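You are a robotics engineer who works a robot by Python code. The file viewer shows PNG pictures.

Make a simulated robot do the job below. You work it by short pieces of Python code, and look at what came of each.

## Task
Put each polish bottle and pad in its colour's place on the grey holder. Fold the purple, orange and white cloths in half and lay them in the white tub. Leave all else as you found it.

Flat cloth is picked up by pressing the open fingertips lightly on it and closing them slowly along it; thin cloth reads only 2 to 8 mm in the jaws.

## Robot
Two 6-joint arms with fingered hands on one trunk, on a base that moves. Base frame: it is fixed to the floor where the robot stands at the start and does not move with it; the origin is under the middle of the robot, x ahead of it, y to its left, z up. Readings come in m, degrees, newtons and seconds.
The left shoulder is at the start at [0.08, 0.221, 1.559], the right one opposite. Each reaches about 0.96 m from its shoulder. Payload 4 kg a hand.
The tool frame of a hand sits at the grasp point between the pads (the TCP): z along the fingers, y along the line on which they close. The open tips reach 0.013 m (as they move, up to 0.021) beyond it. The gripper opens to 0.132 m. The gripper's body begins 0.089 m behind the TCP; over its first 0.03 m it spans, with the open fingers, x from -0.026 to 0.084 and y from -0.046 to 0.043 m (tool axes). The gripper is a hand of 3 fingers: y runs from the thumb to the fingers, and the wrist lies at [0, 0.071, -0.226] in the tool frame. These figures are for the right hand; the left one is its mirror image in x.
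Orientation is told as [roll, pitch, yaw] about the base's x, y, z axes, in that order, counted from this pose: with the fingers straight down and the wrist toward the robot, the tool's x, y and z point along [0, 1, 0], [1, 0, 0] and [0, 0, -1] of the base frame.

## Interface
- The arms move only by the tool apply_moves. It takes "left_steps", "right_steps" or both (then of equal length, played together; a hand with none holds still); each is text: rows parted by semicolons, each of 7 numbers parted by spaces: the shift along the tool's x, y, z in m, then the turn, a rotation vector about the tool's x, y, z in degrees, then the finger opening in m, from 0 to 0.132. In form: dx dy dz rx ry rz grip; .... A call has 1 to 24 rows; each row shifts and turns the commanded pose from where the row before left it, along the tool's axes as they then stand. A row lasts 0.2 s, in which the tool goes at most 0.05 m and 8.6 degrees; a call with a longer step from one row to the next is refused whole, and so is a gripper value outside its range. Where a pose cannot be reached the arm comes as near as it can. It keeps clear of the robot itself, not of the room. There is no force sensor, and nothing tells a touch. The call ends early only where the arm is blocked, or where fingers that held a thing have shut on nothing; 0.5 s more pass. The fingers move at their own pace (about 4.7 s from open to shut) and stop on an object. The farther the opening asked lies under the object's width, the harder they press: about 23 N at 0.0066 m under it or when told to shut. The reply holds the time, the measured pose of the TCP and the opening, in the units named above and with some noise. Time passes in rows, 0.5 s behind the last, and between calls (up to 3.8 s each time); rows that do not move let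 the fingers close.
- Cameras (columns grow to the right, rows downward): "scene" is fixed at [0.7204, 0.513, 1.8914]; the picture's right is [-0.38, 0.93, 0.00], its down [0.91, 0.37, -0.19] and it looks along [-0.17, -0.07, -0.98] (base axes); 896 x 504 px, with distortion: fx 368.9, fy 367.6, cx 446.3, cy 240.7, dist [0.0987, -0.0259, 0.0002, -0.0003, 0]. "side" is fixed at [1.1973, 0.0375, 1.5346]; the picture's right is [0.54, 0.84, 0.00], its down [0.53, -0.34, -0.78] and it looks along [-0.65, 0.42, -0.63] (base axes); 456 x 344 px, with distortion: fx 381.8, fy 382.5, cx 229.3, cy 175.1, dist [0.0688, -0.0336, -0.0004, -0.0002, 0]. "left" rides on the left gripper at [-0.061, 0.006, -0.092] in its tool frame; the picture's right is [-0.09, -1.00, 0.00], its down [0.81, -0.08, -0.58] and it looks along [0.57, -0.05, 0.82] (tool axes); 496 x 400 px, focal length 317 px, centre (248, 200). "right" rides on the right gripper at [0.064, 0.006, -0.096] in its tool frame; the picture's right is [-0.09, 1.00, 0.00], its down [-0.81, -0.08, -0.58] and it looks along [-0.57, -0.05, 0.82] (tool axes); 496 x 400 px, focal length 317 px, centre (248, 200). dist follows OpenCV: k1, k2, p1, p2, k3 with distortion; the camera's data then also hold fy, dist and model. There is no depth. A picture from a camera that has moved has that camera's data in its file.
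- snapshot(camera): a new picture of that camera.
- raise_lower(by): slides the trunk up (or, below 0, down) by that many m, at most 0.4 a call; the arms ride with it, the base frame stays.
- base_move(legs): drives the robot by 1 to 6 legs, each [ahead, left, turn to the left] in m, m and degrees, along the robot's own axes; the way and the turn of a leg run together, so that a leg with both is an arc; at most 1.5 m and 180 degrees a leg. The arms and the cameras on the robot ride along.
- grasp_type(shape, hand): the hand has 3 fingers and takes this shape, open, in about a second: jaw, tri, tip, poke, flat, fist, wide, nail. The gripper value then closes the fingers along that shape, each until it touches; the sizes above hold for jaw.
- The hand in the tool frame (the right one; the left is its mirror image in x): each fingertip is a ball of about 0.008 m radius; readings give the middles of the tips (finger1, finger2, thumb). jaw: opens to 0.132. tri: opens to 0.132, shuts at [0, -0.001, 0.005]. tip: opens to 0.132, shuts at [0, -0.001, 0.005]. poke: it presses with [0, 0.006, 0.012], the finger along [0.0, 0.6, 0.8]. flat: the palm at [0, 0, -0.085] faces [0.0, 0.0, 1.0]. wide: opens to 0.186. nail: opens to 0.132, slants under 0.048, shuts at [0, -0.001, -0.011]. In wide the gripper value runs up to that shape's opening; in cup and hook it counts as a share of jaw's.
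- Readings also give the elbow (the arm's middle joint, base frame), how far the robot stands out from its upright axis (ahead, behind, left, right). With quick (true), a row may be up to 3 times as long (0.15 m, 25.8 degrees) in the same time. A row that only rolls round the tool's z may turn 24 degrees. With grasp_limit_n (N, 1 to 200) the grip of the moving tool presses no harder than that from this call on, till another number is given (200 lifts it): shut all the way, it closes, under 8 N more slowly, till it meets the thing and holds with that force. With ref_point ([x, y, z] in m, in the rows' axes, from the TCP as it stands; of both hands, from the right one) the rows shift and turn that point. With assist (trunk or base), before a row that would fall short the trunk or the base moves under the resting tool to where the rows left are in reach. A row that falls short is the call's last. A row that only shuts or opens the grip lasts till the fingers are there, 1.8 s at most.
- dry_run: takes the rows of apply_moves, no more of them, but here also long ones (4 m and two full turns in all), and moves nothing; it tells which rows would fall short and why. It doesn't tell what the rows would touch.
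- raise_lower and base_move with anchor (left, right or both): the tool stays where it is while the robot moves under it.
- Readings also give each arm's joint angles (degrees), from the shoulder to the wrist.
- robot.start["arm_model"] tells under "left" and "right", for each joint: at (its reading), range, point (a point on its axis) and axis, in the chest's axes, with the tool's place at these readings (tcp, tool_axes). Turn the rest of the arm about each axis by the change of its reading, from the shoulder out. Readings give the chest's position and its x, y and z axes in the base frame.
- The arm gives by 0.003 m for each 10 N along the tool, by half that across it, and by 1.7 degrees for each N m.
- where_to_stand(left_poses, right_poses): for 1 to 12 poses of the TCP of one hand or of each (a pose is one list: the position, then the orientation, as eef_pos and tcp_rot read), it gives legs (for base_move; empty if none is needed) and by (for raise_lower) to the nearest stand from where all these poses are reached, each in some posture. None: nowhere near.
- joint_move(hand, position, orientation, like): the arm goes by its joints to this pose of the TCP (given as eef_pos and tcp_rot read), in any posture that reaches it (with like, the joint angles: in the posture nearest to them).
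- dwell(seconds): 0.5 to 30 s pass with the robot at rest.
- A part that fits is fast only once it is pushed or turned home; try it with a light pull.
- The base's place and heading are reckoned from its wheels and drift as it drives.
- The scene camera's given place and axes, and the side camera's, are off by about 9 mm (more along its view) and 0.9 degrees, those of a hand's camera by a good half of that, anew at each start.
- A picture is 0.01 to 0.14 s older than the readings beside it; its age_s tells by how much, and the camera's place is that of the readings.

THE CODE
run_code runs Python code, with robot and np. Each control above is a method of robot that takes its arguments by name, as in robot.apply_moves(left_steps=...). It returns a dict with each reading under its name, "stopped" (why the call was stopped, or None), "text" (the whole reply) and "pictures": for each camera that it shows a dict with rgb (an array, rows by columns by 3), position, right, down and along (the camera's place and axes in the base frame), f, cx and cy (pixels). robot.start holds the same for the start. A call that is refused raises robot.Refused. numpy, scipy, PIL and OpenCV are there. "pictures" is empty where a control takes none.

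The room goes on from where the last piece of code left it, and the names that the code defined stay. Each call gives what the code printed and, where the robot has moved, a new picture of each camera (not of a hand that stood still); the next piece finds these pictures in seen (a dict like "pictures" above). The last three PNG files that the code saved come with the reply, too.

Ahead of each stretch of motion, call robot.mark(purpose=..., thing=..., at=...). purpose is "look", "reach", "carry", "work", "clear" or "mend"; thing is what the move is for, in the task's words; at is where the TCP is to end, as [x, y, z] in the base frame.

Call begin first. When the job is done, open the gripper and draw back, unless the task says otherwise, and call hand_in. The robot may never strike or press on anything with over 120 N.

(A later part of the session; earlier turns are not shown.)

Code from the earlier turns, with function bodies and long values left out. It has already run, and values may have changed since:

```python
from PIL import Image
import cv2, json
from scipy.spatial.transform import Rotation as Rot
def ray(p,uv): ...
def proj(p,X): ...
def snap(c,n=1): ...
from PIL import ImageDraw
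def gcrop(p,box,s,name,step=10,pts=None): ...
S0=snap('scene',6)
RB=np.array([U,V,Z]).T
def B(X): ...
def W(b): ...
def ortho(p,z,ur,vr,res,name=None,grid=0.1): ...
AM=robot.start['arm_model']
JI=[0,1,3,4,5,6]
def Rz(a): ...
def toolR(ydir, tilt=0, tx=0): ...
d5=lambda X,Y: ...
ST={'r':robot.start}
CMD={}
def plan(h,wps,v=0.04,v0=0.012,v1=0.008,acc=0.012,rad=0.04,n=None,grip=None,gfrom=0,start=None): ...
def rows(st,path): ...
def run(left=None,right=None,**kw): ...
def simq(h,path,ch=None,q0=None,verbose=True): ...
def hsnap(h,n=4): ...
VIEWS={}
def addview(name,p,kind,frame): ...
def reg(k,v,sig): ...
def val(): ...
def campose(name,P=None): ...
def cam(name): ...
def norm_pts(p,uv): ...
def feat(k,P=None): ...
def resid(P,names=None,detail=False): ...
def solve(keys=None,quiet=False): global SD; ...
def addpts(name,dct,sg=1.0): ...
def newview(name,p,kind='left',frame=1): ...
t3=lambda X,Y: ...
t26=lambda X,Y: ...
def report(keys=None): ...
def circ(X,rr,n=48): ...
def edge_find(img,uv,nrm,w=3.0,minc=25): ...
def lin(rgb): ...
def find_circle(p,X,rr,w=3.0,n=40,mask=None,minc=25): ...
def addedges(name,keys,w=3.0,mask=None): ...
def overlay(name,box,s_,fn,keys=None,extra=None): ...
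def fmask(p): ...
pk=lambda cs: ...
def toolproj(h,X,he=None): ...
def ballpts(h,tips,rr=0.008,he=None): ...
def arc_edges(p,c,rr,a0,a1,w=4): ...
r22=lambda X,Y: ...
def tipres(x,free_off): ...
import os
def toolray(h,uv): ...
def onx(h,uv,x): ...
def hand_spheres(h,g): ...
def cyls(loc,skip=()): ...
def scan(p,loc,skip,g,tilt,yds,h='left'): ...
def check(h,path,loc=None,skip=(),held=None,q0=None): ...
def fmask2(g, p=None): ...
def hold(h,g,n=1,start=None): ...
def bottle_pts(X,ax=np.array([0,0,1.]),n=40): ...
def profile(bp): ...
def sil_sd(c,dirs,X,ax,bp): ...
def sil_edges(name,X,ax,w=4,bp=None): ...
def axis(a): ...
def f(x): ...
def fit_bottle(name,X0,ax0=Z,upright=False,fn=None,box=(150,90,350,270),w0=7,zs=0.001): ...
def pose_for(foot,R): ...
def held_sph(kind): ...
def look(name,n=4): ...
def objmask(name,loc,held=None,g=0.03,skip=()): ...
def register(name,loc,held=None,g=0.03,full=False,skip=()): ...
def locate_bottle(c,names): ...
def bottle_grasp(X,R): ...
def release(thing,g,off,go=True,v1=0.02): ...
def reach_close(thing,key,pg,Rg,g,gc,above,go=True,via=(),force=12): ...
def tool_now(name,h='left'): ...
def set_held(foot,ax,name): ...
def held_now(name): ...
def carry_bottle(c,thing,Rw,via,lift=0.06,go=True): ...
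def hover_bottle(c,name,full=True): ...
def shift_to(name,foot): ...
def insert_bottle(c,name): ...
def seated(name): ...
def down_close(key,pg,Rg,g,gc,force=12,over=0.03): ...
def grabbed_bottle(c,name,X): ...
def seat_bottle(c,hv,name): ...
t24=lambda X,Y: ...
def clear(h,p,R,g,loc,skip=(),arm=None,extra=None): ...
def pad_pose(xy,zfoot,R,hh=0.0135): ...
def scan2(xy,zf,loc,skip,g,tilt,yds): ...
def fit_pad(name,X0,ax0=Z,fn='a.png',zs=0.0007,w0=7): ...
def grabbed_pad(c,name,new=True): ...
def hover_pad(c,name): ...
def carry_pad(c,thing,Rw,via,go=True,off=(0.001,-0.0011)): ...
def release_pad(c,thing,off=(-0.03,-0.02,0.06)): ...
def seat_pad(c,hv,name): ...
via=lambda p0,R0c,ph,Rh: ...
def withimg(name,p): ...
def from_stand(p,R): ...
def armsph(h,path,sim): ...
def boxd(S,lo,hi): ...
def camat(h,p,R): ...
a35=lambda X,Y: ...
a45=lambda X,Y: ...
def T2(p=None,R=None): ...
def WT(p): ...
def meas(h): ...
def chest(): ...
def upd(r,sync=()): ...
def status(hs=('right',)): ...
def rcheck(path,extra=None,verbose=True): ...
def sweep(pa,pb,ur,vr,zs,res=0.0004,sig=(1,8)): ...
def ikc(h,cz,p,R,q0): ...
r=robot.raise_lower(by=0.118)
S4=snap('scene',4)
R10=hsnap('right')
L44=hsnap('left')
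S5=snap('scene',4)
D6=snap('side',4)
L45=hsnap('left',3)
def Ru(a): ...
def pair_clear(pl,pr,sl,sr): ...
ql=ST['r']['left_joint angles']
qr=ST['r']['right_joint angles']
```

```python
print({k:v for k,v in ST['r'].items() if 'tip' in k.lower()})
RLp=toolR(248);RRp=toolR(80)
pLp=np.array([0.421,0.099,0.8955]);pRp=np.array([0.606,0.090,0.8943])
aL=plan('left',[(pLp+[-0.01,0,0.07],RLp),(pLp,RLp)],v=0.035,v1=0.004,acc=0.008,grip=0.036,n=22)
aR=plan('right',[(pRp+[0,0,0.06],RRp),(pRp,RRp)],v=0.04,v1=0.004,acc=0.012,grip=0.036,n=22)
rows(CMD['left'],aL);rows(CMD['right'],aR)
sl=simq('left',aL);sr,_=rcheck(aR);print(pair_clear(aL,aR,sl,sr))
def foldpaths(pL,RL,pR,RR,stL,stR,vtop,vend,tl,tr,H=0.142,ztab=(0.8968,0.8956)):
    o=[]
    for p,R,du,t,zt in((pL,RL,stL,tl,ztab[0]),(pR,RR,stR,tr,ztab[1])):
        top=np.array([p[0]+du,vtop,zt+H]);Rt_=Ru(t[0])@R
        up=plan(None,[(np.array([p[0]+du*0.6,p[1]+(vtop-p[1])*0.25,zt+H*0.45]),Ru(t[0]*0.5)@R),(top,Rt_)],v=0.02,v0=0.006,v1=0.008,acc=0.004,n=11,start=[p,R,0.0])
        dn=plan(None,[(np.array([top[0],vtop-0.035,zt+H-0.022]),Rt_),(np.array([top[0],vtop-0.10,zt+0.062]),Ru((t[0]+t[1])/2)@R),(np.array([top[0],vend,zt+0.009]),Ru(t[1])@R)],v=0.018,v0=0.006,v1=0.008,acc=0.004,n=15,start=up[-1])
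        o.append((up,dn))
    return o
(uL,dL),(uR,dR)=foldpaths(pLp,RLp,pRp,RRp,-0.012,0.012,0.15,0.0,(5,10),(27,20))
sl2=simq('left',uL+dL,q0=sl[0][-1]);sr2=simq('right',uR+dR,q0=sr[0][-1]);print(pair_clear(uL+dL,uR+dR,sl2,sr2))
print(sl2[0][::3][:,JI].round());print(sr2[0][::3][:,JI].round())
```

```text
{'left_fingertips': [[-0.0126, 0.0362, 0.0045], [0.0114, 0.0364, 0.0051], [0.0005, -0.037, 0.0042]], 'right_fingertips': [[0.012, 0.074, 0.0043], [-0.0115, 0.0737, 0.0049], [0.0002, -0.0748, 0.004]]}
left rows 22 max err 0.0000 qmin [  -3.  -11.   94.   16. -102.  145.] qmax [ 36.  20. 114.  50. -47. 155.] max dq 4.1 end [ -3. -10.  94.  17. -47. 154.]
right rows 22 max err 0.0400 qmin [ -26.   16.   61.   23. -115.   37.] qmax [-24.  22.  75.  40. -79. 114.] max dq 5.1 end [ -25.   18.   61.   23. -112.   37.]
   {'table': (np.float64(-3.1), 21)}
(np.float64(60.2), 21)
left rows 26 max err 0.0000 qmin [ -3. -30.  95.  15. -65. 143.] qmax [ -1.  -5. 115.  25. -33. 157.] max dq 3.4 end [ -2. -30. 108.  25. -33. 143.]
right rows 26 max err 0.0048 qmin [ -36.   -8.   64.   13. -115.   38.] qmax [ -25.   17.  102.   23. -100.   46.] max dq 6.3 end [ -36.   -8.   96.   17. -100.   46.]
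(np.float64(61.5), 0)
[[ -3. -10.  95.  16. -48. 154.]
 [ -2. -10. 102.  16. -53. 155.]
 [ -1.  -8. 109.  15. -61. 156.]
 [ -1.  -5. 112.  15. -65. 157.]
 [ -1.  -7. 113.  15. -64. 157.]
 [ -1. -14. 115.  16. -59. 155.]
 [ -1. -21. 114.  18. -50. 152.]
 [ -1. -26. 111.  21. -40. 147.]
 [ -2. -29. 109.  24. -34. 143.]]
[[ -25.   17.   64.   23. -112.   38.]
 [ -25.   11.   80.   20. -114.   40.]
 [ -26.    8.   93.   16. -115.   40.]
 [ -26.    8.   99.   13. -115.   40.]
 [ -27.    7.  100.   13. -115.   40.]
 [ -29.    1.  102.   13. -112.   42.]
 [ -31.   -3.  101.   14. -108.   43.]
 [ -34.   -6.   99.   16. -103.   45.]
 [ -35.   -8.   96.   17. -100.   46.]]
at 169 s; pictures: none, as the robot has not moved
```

```python
RRp=toolR(76)
aR=plan('right',[(pRp+[0,0,0.06],Ru(8)@RRp),(pRp,RRp)],v=0.04,v1=0.004,acc=0.012,grip=0.036,n=22)
sr,_=rcheck(aR);assert sr[1].max()<1e-3
robot.mark(purpose='reach',thing='purple cloth',at=WT(pRp))
r=run(left=aL,right=aR,grasp_limit_n=200)
print(r['left_fingertips'],r['right_fingertips'])
```

```text
right rows 22 max err 0.0000 qmin [ -27.   11.   62.   24. -115.   41.] qmax [-24.  22.  82.  38. -79. 115.] max dq 5.5 end [ -24.   17.   62.   25. -111.   41.]
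   {'table': (np.float64(-3.1), 21)}
left tcp [0.4216 0.0991 0.8977] err mm [0.6 0.1 2.2] rot err [0.04 0.09 0.19] grip 0.0363 q [-3.5, -10.3, 0.0, 95.3, 16.1, -47.6, 154.4]
right tcp [0.6064 0.0899 0.8969] err mm [ 0.4 -0.1  2.6] rot err [0.05 0.19 0.19] grip 0.0347 q [-24.2, 16.3, 0.0, 64.1, 25.5, -111.4, 41.1]
t 174.3 stopped None chest [ 0.5998 -0.3523  1.5671]
[[-0.0118, 0.0265, 0.0054], [0.0116, 0.0263, 0.0048], [0.0001, -0.0275, 0.0037]] [[0.0115, 0.025, 0.0048], [-0.0123, 0.0253, 0.0049], [-0.0005, -0.0271, 0.0041]]
at 174 s; pictures: scene, right, left, side
```

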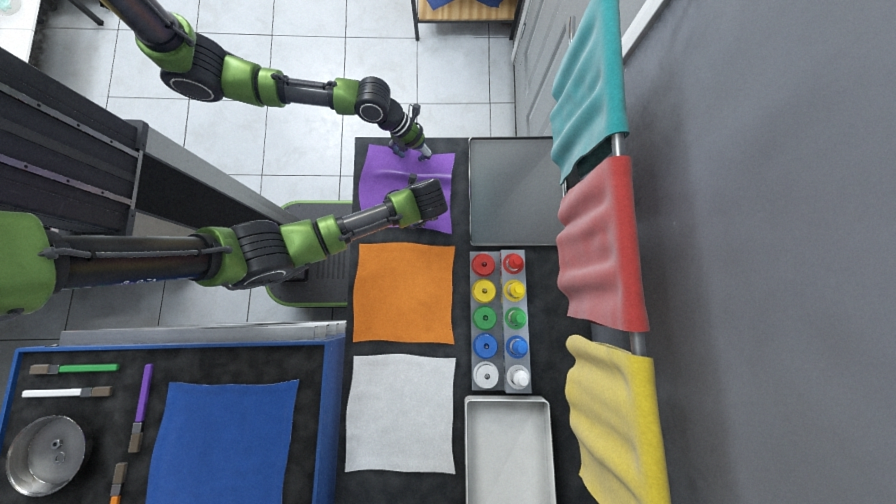

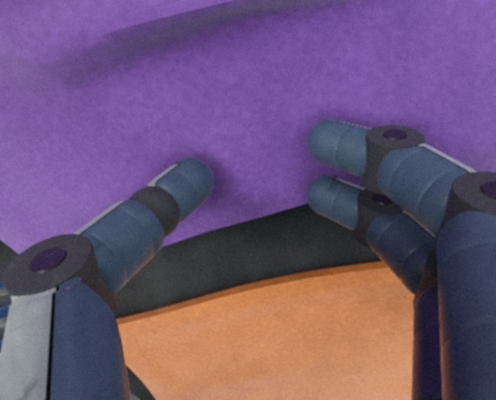

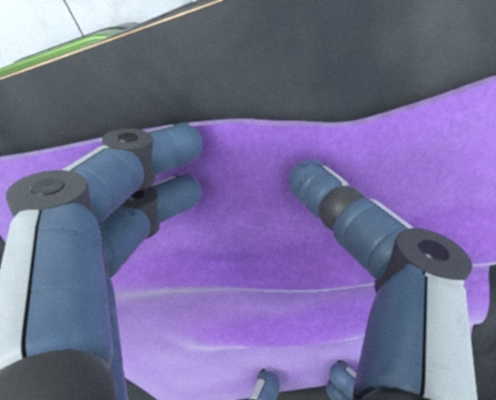

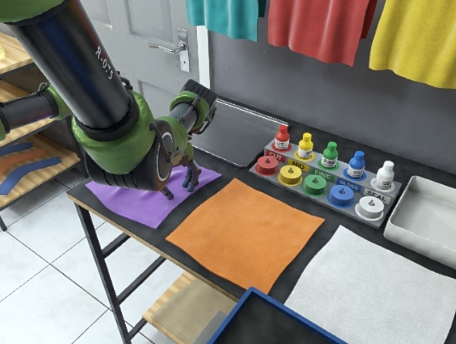

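```python
R11=hsnap('right',3);L46=hsnap('left',3)
ST['r']=R11['all'][-1] if 'right_eef_pos' in R11['all'][-1] else ST['r']
status(('left','right'))
newview('R11',R11,'right',2);newview('L46',L46,'left',2)
def tipsB(h):
    p,R=meas(h);return np.array(ST['r'][h+'_fingertips'])@R.T+p
def omark(name,ur,vr,res,pts,grid=0.02):
    im=Image.open(name);d=ImageDraw.Draw(im)
    for q in pts:
        X=(q[0]-ur[0])/res;Y=(vr[1]-q[1])/res;rr=0.008/res;d.ellipse([X-rr,Y-rr,X+rr,Y+rr],outline=(0,255,255))
    im.save(name)
print(tipsB('left'),tipsB('right'))
ortho(cam('R11'),0.885,(0.54,0.70),(0.0,0.18),0.00025,'a.png',0.02);omark('a.png',(0.54,0.70),(0.0,0.18),0.00025,tipsB('right'))
ortho(cam('L46'),0.885,(0.36,0.52),(0.0,0.18),0.00025,'b.png',0.02);omark('b.png',(0.36,0.52),(0.0,0.18),0.00025,tipsB('left'))
```

```text
left tcp [0.4216 0.0991 0.8977] err mm [0.6 0.1 2.2] rot err [0.04 0.09 0.19] grip 0.0363 q [-3.5, -10.3, 0.0, 95.3, 16.1, -47.6, 154.4]
right tcp [0.6064 0.0899 0.8969] err mm [ 0.4 -0.1  2.6] rot err [0.05 0.19 0.19] grip 0.0347 q [-24.2, 16.3, 0.0, 64.1, 25.5, -111.4, 41.1]
t 174.3 stopped None chest [ 0.5998 -0.3523  1.5671]
[[0.4008 0.0788 0.8923]
 [0.4226 0.0703 0.8929]
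 [0.4319 0.1246 0.894 ]] [[0.6011 0.1169 0.8921]
 [0.6243 0.1115 0.892 ]
 [0.6004 0.0635 0.8928]]
at 174 s; pictures: a.png, b.png
```

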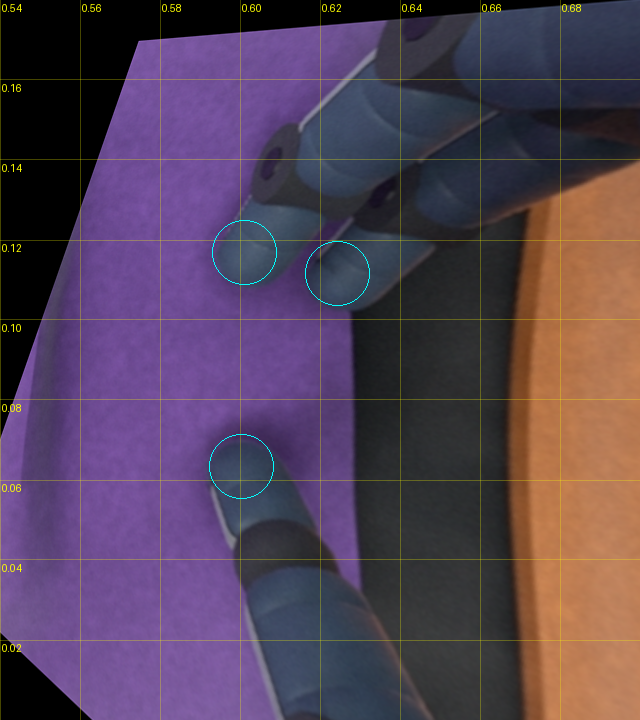

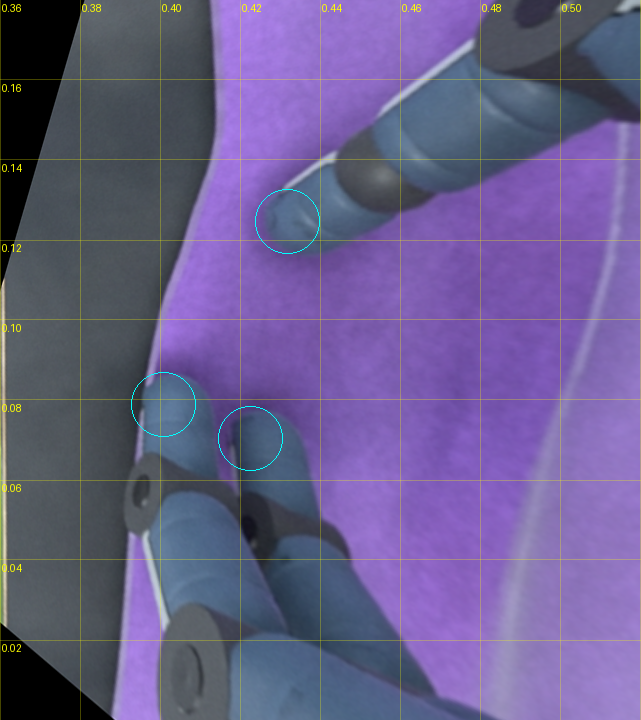

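```python
robot.mark(purpose='work',thing='purple cloth',at=WT(pRp))
r=run(left=hold('left',0.0,2),right=hold('right',0.0,2),grasp_limit_n=200)
print(r['left_fingertips'],r['right_fingertips'])
```

```text
left tcp [0.4215 0.0988 0.8974] err mm [ 0.5 -0.2  1.9] rot err [0.04 0.09 0.19] grip 0.0047 q [-3.5, -10.3, 0.0, 95.3, 16.1, -47.6, 154.4]
right tcp [0.6061 0.0901 0.8965] err mm [0.1 0.1 2.2] rot err [0.05 0.19 0.19] grip 0.0 q [-24.2, 16.4, 0.0, 63.9, 25.5, -111.3, 41.0]
t 176.9 stopped None chest [ 0.5999 -0.3526  1.5669]
[[-0.0114, 0.0046, 0.0062], [0.0119, 0.0114, 0.0021], [-0.0002, -0.004, 0.0017]] [[0.0119, 0.0085, 0.0051], [-0.0115, 0.0087, 0.0046], [-0.0006, -0.0041, 0.0022]]
at 177 s; pictures: scene, right, left, side
```

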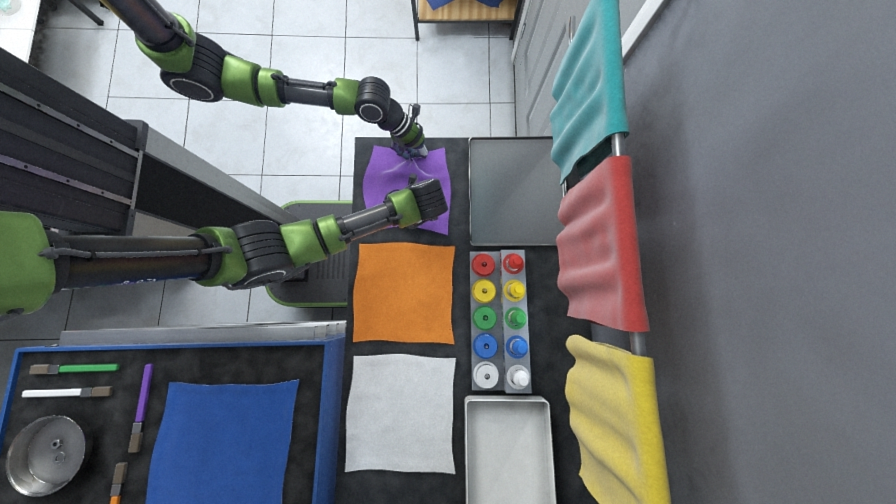

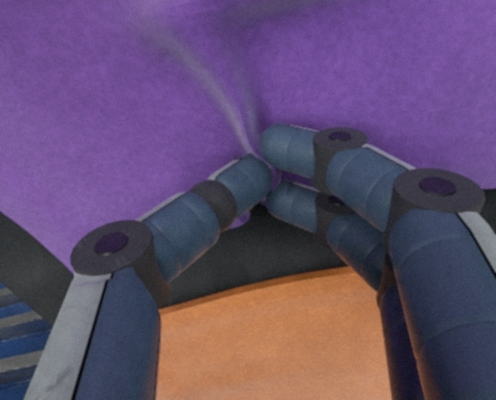

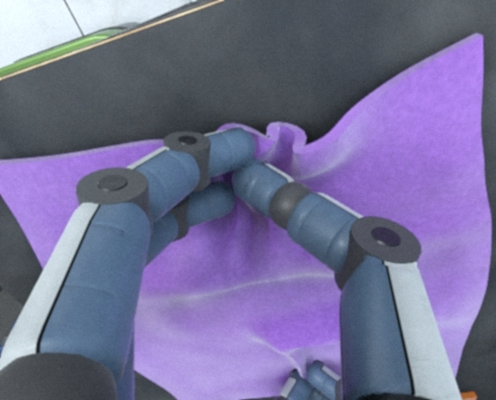

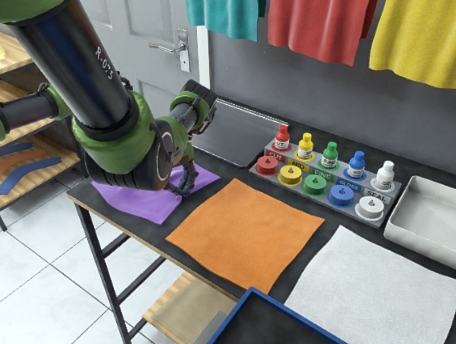

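```python
(uL,dL),(uR,dR)=foldpaths(pLp,RLp,pRp,RRp,-0.011,0.011,0.15,0.0,(5,10),(27,20))
sl2=simq('left',uL+dL);sr2=simq('right',uR+dR);assert max(sl2[1].max(),sr2[1].max())<1e-3
robot.mark(purpose='work',thing='purple cloth',at=WT(uR[-1][0]))
r=run(left=uL,right=uR)
print(r['left_fingertips'],r['right_fingertips'])
```

```text
left rows 26 max err 0.0000 qmin [ -3. -30.  95.  15. -65. 143.] qmax [ -1.  -5. 114.  25. -33. 157.] max dq 3.4 end [ -2. -30. 108.  25. -33. 143.]
right rows 26 max err 0.0000 qmin [ -35.   -8.   64.   15. -114.   41.] qmax [-24.  17. 102.  25. -98.  49.] max dq 6.3 end [-35.  -8.  96.  19. -98.  49.]
left tcp [0.4111 0.1502 1.0397] err mm [1.1 0.2 0.9] rot err [-0.1  -0.15  0.25] grip 0.0022 q [-1.3, -5.5, 0.0, 113.5, 14.5, -65.6, 157.7]
right tcp [0.618  0.1506 1.0381] err mm [1.  0.6 0.5] rot err [-0.09  0.19  0.4 ] grip 0.0 q [-25.5, 7.5, 0.0, 100.8, 14.9, -114.6, 42.6]
t 179.8 stopped None chest [ 0.6    -0.3517  1.5669]
[[-0.0114, 0.0046, 0.0062], [0.0115, 0.0057, 0.0015], [0.0005, -0.0014, -0.0013]] [[0.0119, 0.0085, 0.0051], [-0.0115, 0.0087, 0.0046], [-0.0006, -0.0041, 0.0022]]
at 180 s; pictures: scene, right, left, side
```

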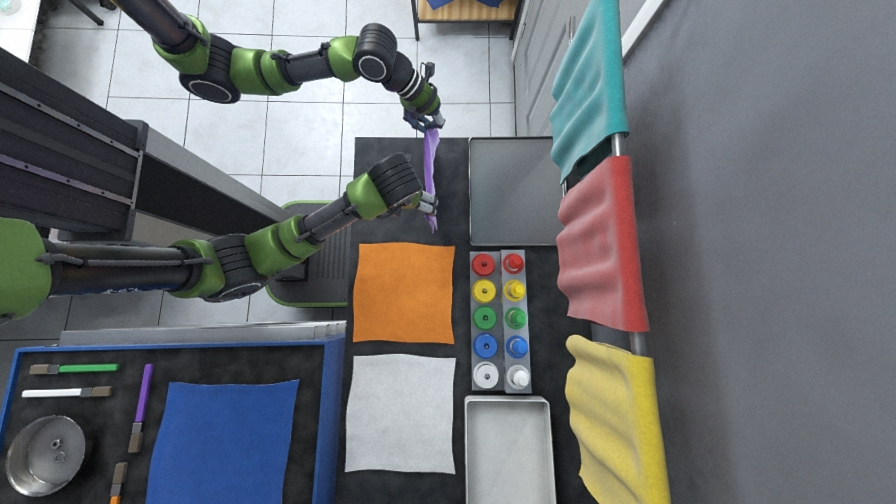

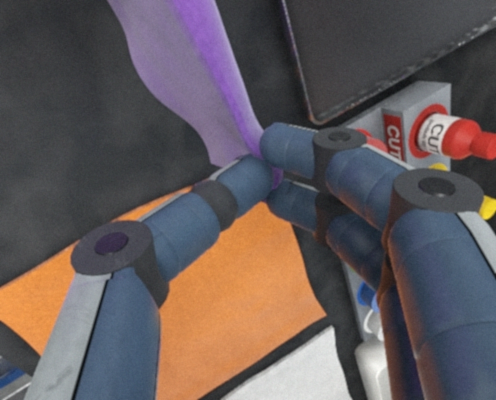

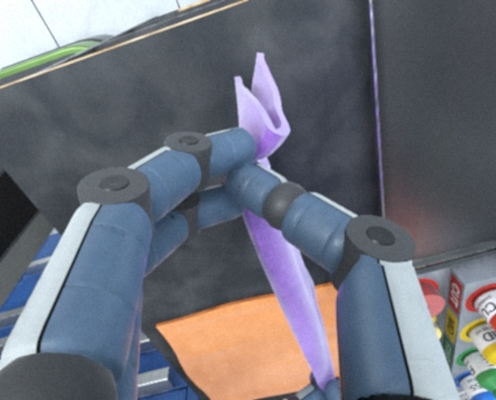

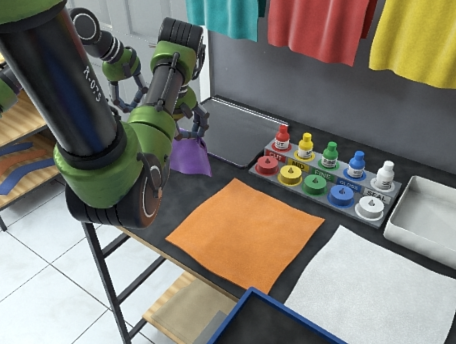

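```python
D7=snap('side',4);L47=hsnap('left',3);R12=hsnap('right',3)
newview('R12',R12,'right',2);newview('L47',L47,'left',2)
gcrop(D7,(130,90,250,200),7,'a.png',10)
gcrop(L47,(180,30,360,230),4.5,'b.png',20)
gcrop(R12,(80,0,330,220),4,'c.png',20)
for uv in ((238,77),(260,53)):
    o,d=ray(cam('L47'),uv);o=B(o);d=RB.T@d
    print([ (o+d*(z-o[2])/d[2]).round(3) for z in (0.89,0.905,0.92)])
```

```text
[array([0.407, 0.159, 0.89 ]), array([0.403, 0.159, 0.905]), array([0.4  , 0.159, 0.92 ])]
[array([0.395, 0.18 , 0.89 ]), array([0.392, 0.179, 0.905]), array([0.389, 0.178, 0.92 ])]
at 181 s; pictures: a.png, b.png, c.png
```

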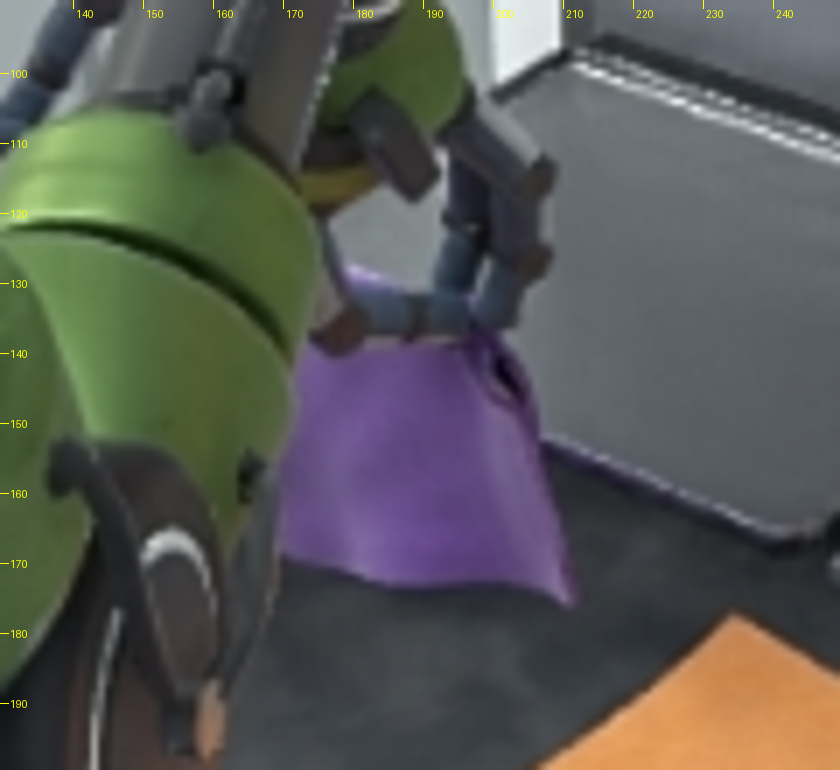

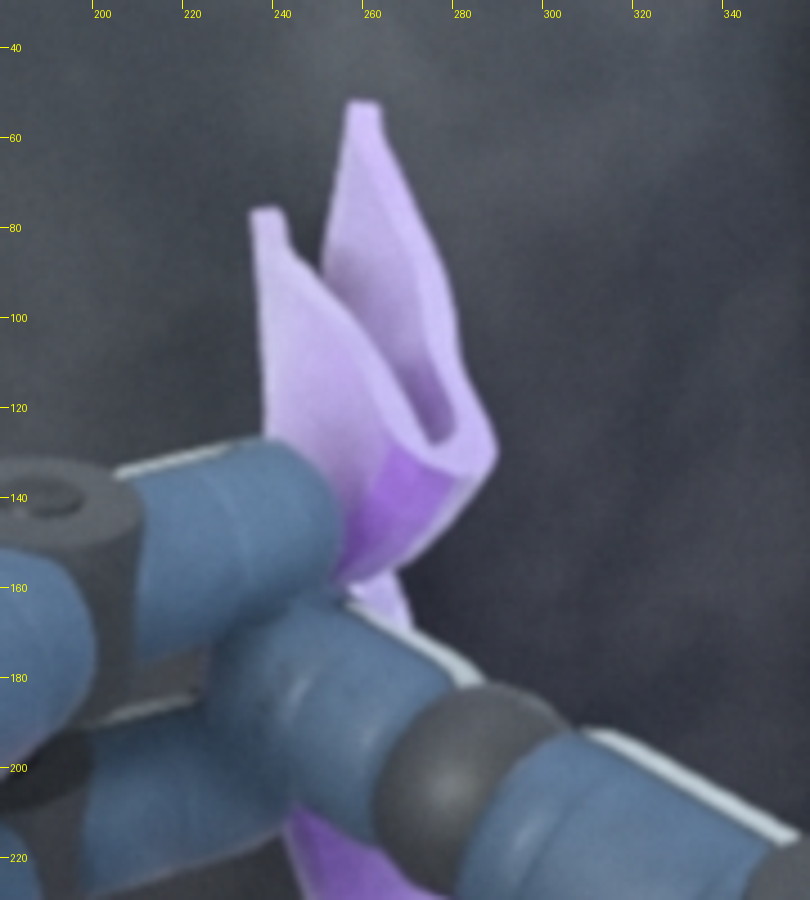

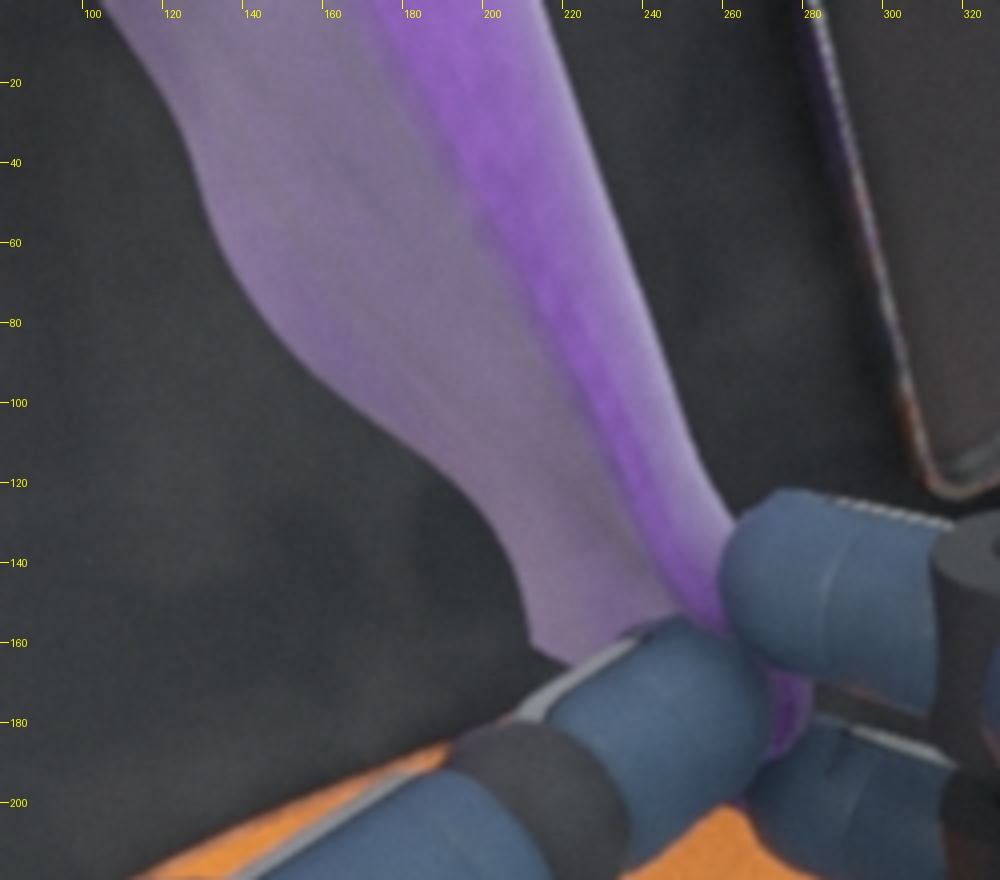

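```python
Image.fromarray(L45['rgb']).resize((992,800),Image.BICUBIC).save('a.png')
gcrop(D7,(40,180,300,344),4,'b.png',20)
S6=snap('scene',4);gcrop(S6,(200,120,400,340),4.5,'c.png',20)
print(ST['r']['text'])
```

```text
clock: 179.8
left_eef_pos: [0.3057, 0.2825, 1.0397]
left_tcp_rot: [-1.7, 4.6, -87.4]
left_grip_width: 0.0022
left_shape: jaw
left_fingertips: [[-0.0114, 0.0046, 0.0062], [0.0115, 0.0057, 0.0015], [0.0005, -0.0014, -0.0013]]
left_joint angles: [-1.3, -5.5, 0.0, 113.5, 14.5, -65.6, 157.7]
left_elbow: [0.452, -0.117, 1.19]
right_eef_pos: [0.4939, 0.3684, 1.0381]
right_tcp_rot: [7.2, -26.0, 99.1]
right_grip_width: 0.0
right_shape: jaw
right_fingertips: [[0.0119, 0.0085, 0.0051], [-0.0115, 0.0087, 0.0046], [-0.0006, -0.0041, 0.0022]]
right_joint angles: [-25.5, 7.5, 0.0, 100.8, 14.9, -114.6, 42.6]
right_elbow: [0.788, 0.122, 1.2]
left joints allow a turn about the tool's z of: [80.0, -10.0]
right joints allow a turn about the tool's z of: [130.0, 0.0]
trunk travel left (down, up): [-0.82, 0.02]
robot x, y, heading: [0.6865, -0.1019, 114.7]
stands out: [0.56, 0.29, 0.3, 0.32]
chest position: [0.6851, -0.0965, 1.5669]
chest axes: [[-0.419, 0.908, -0.0019], [-0.908, -0.419, -0.0004], [-0.0012, 0.0015, 1.0]]
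at 181 s; pictures: a.png, b.png, c.png
```

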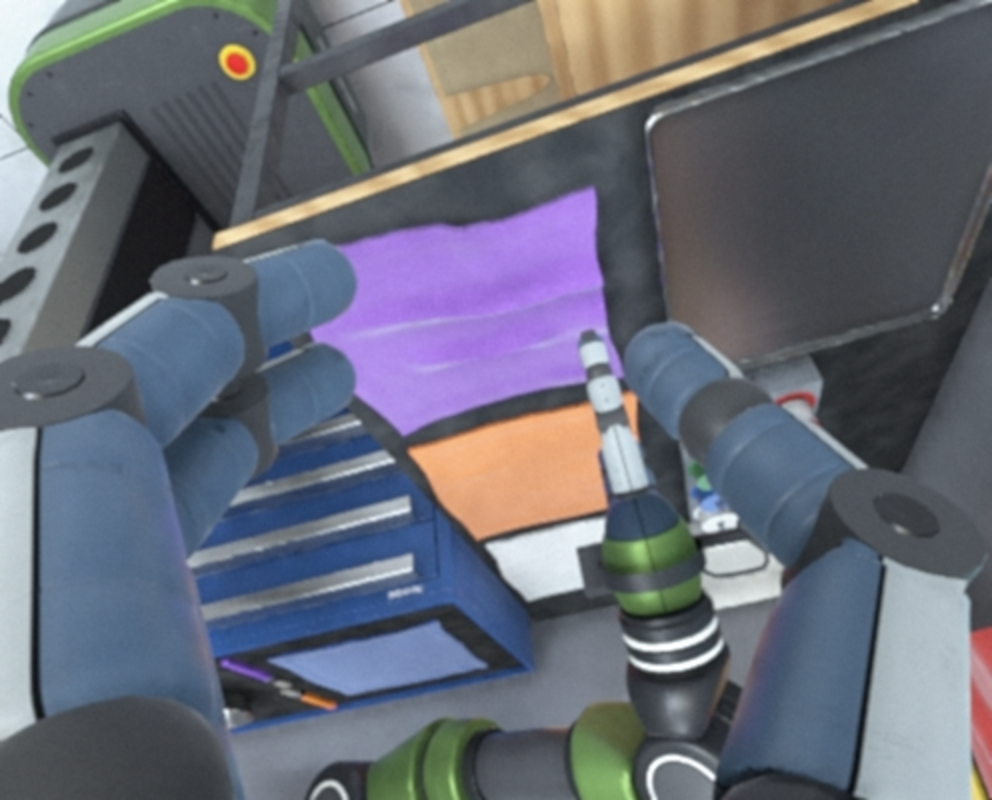

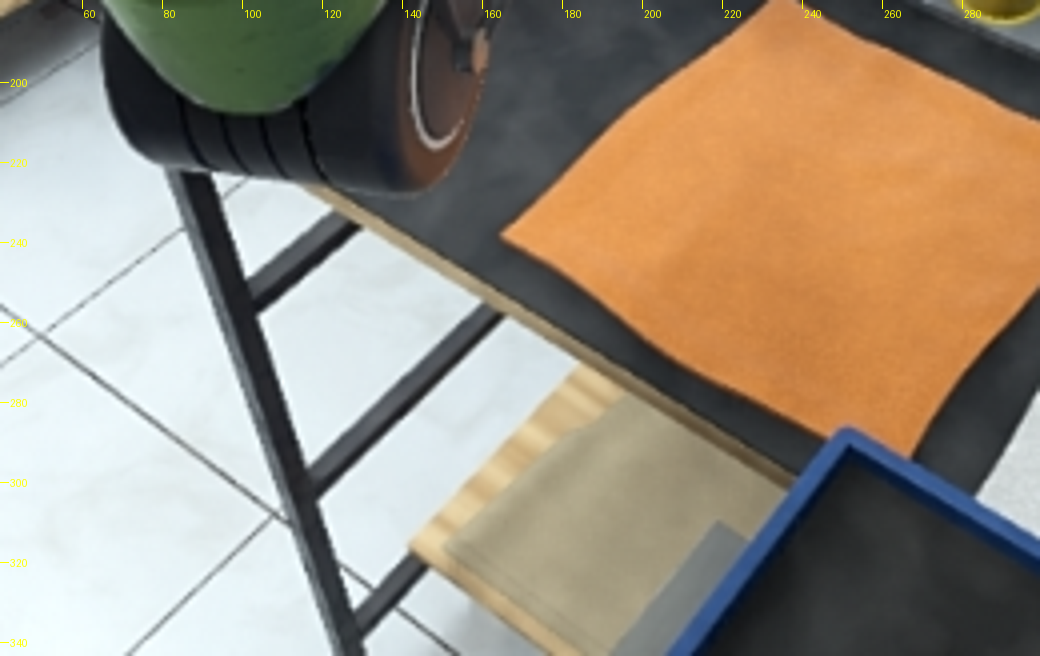

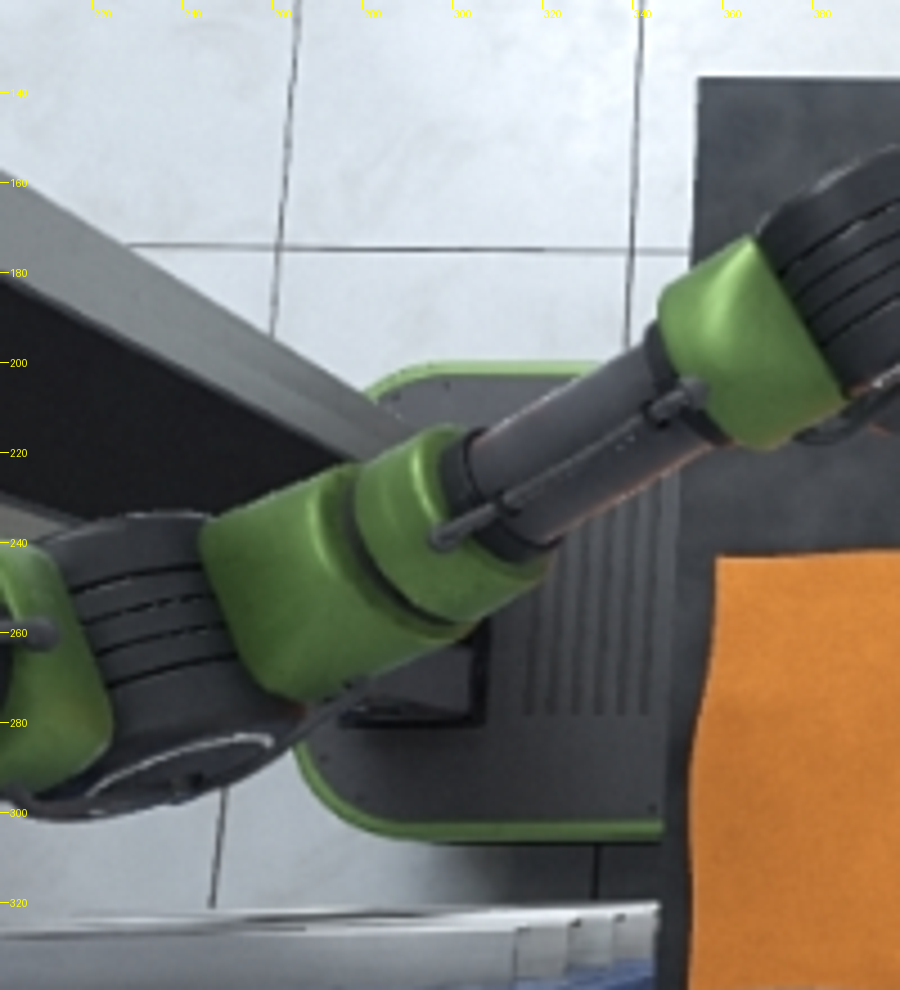

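```python
print(list(VIEWS.keys()))
names=[k for k in VIEWS.keys()]
ims=[]
for k in names:
    im=Image.fromarray(VIEWS[k]['p']['rgb']).resize((200,160));ImageDraw.Draw(im).text((3,3),k,fill=(255,255,0));ims.append(im)
nx=9;ny=(len(ims)+nx-1)//nx;M=Image.new('RGB',(nx*200,ny*160))
for i,im in enumerate(ims): M.paste(im,((i%nx)*200,(i//nx)*160))
M.save('a.png')
Image.fromarray(S0['rgb']).resize((1792,1008),Image.BICUBIC).save('b.png')
```

```text
['S0', 'D0', 'L1', 'L2', 'L3', 'L4', 'L5', 'L6', 'L7', 'L8', 'L9', 'L10', 'L11', 'L12', 'L13', 'L14', 'L15', 'L16', 'L17', 'L18', 'L19', 'L20', 'L21', 'L22', 'L23', 'L24', 'L25', 'L26', 'L27', 'L28', 'L29', 'L30', 'L31', 'L32', 'L33', 'L34', 'L35', 'L36', 'L37', 'L38', 'L39', 'R3', 'R4', 'L40', 'R5', 'R6', 'R10', 'L44', 'R11', 'L46', 'R12', 'L47']
at 181 s; pictures: a.png, b.png
```

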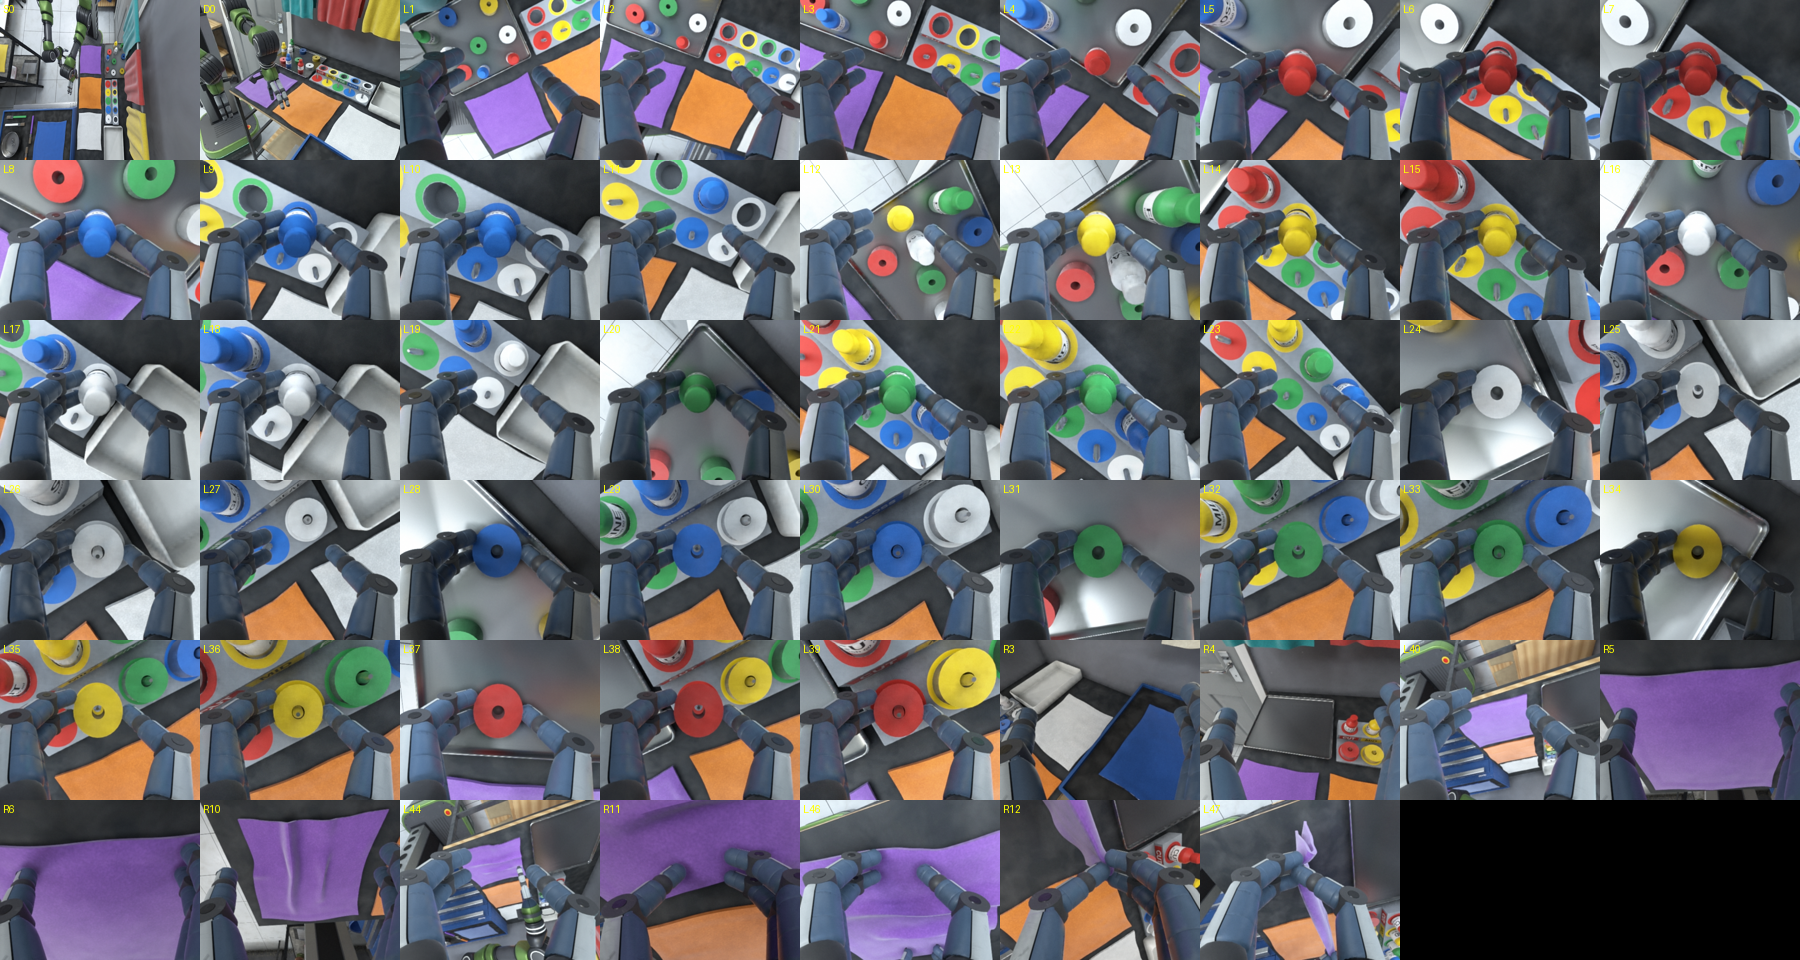

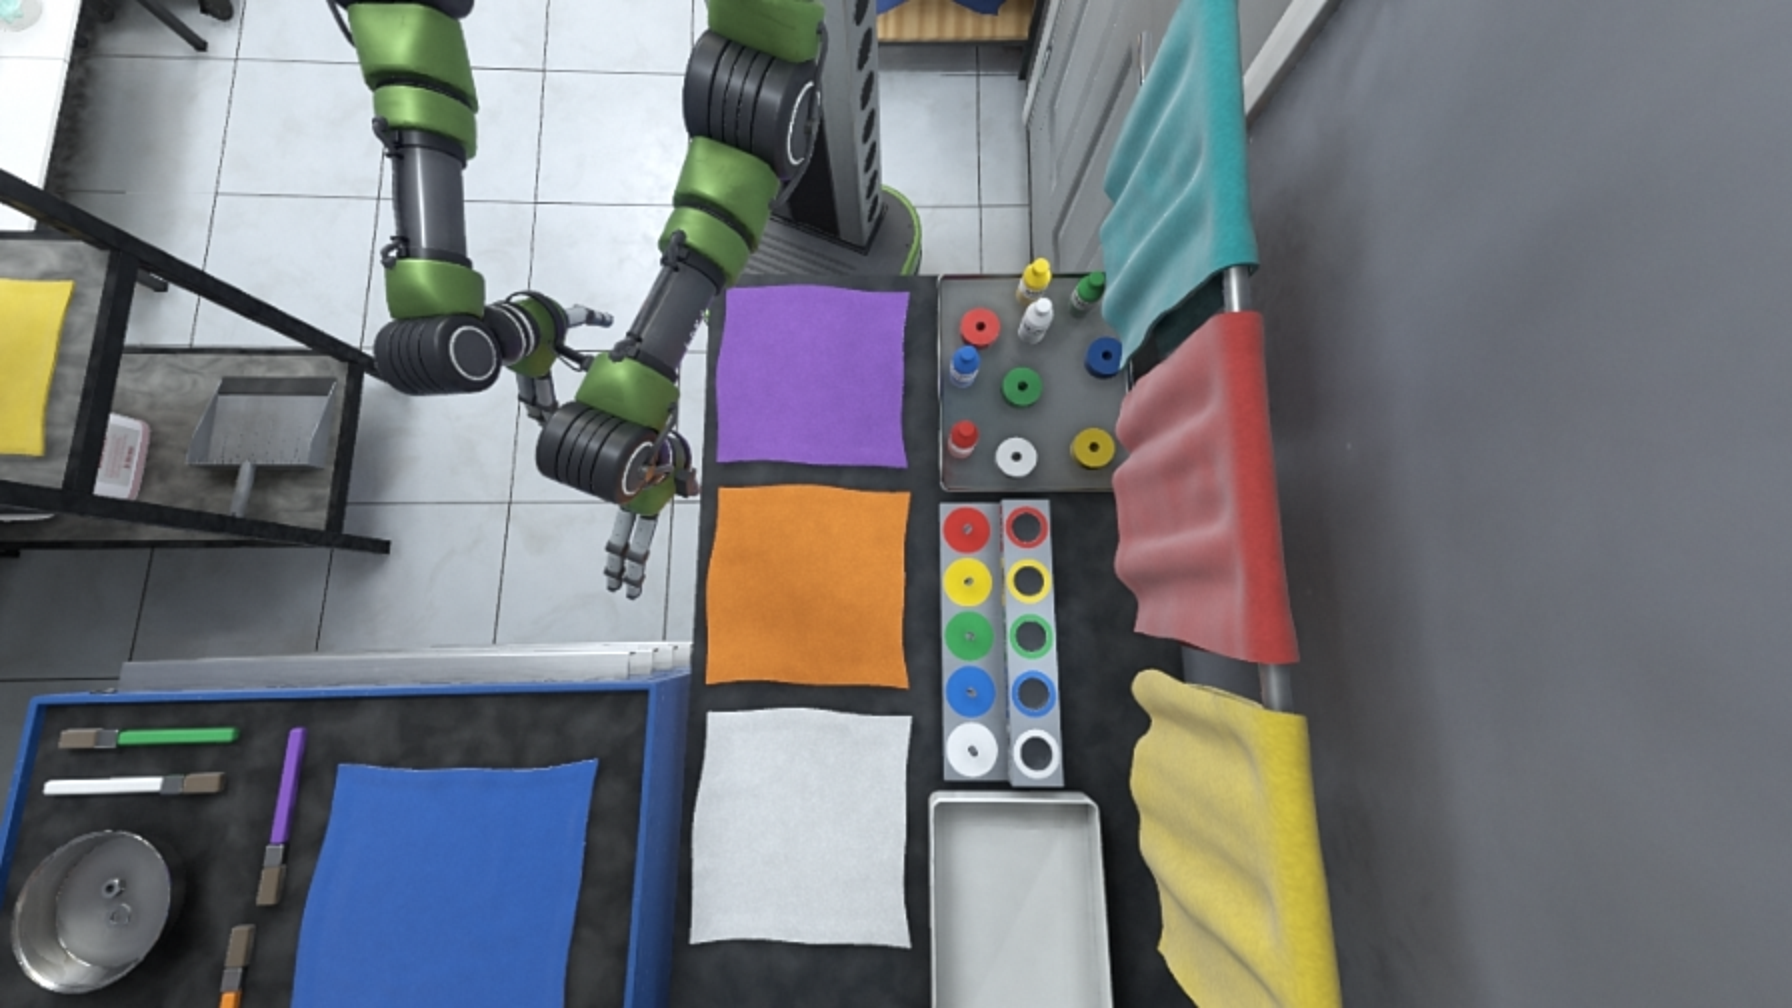

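```python
def pB(c_,X): return proj(c_,W(np.array(X,float)))
def wire(c_,img,segs,box,s,name):
    x0,y0,x1,y1=box
    im=Image.fromarray(img).crop(box);im=im.resize((int(im.width*s),int(im.height*s)),Image.BICUBIC);d=ImageDraw.Draw(im)
    for sg,col in segs:
        P=np.array(sg,float);P=np.concatenate([np.linspace(P[i],P[i+1],12) for i in range(len(P)-1)])
        uv=(pB(c_,P)-[x0,y0]+.5)*s
        for a in uv: d.ellipse([a[0]-1,a[1]-1,a[0]+1,a[1]+1],fill=col)
    im.save(name)
def base_outline(u,v,hd,z,hl=.29,hw=.25,r=.14):
    o=[]
    for k,(sx,sy) in enumerate(((1,1),(-1,1),(-1,-1),(1,-1))):
        for a in np.linspace(0,90,5)+90*k: o.append([sx*(hl-r)+r*np.cos(np.radians(a)),sy*(hw-r)+r*np.sin(np.radians(a)),z])
    o.append(o[0]);return np.array(o)@Rz(hd).T+[u,v,0]
cL=cam('L44');cD=cam('D0');cS=cam('S0')
def vray(c_,uv):
    o,d=ray(c_,uv);return B(o),RB.T@d
gcrop(L44,(0,0,260,140),5,'a.png',10)
gcrop(L44,(80,190,290,380),5,'b.png',10)
gcrop(D7,(70,200,190,344),7,'c.png',10)
print(B(cL['position']),B(cD['position']),B(cS['position']))
```

```text
[0.1087 0.1852 1.2852] [ 1.1315 -0.4089  1.5396] [0.8658 0.2    1.885 ]
at 181 s; pictures: a.png, b.png, c.png
```

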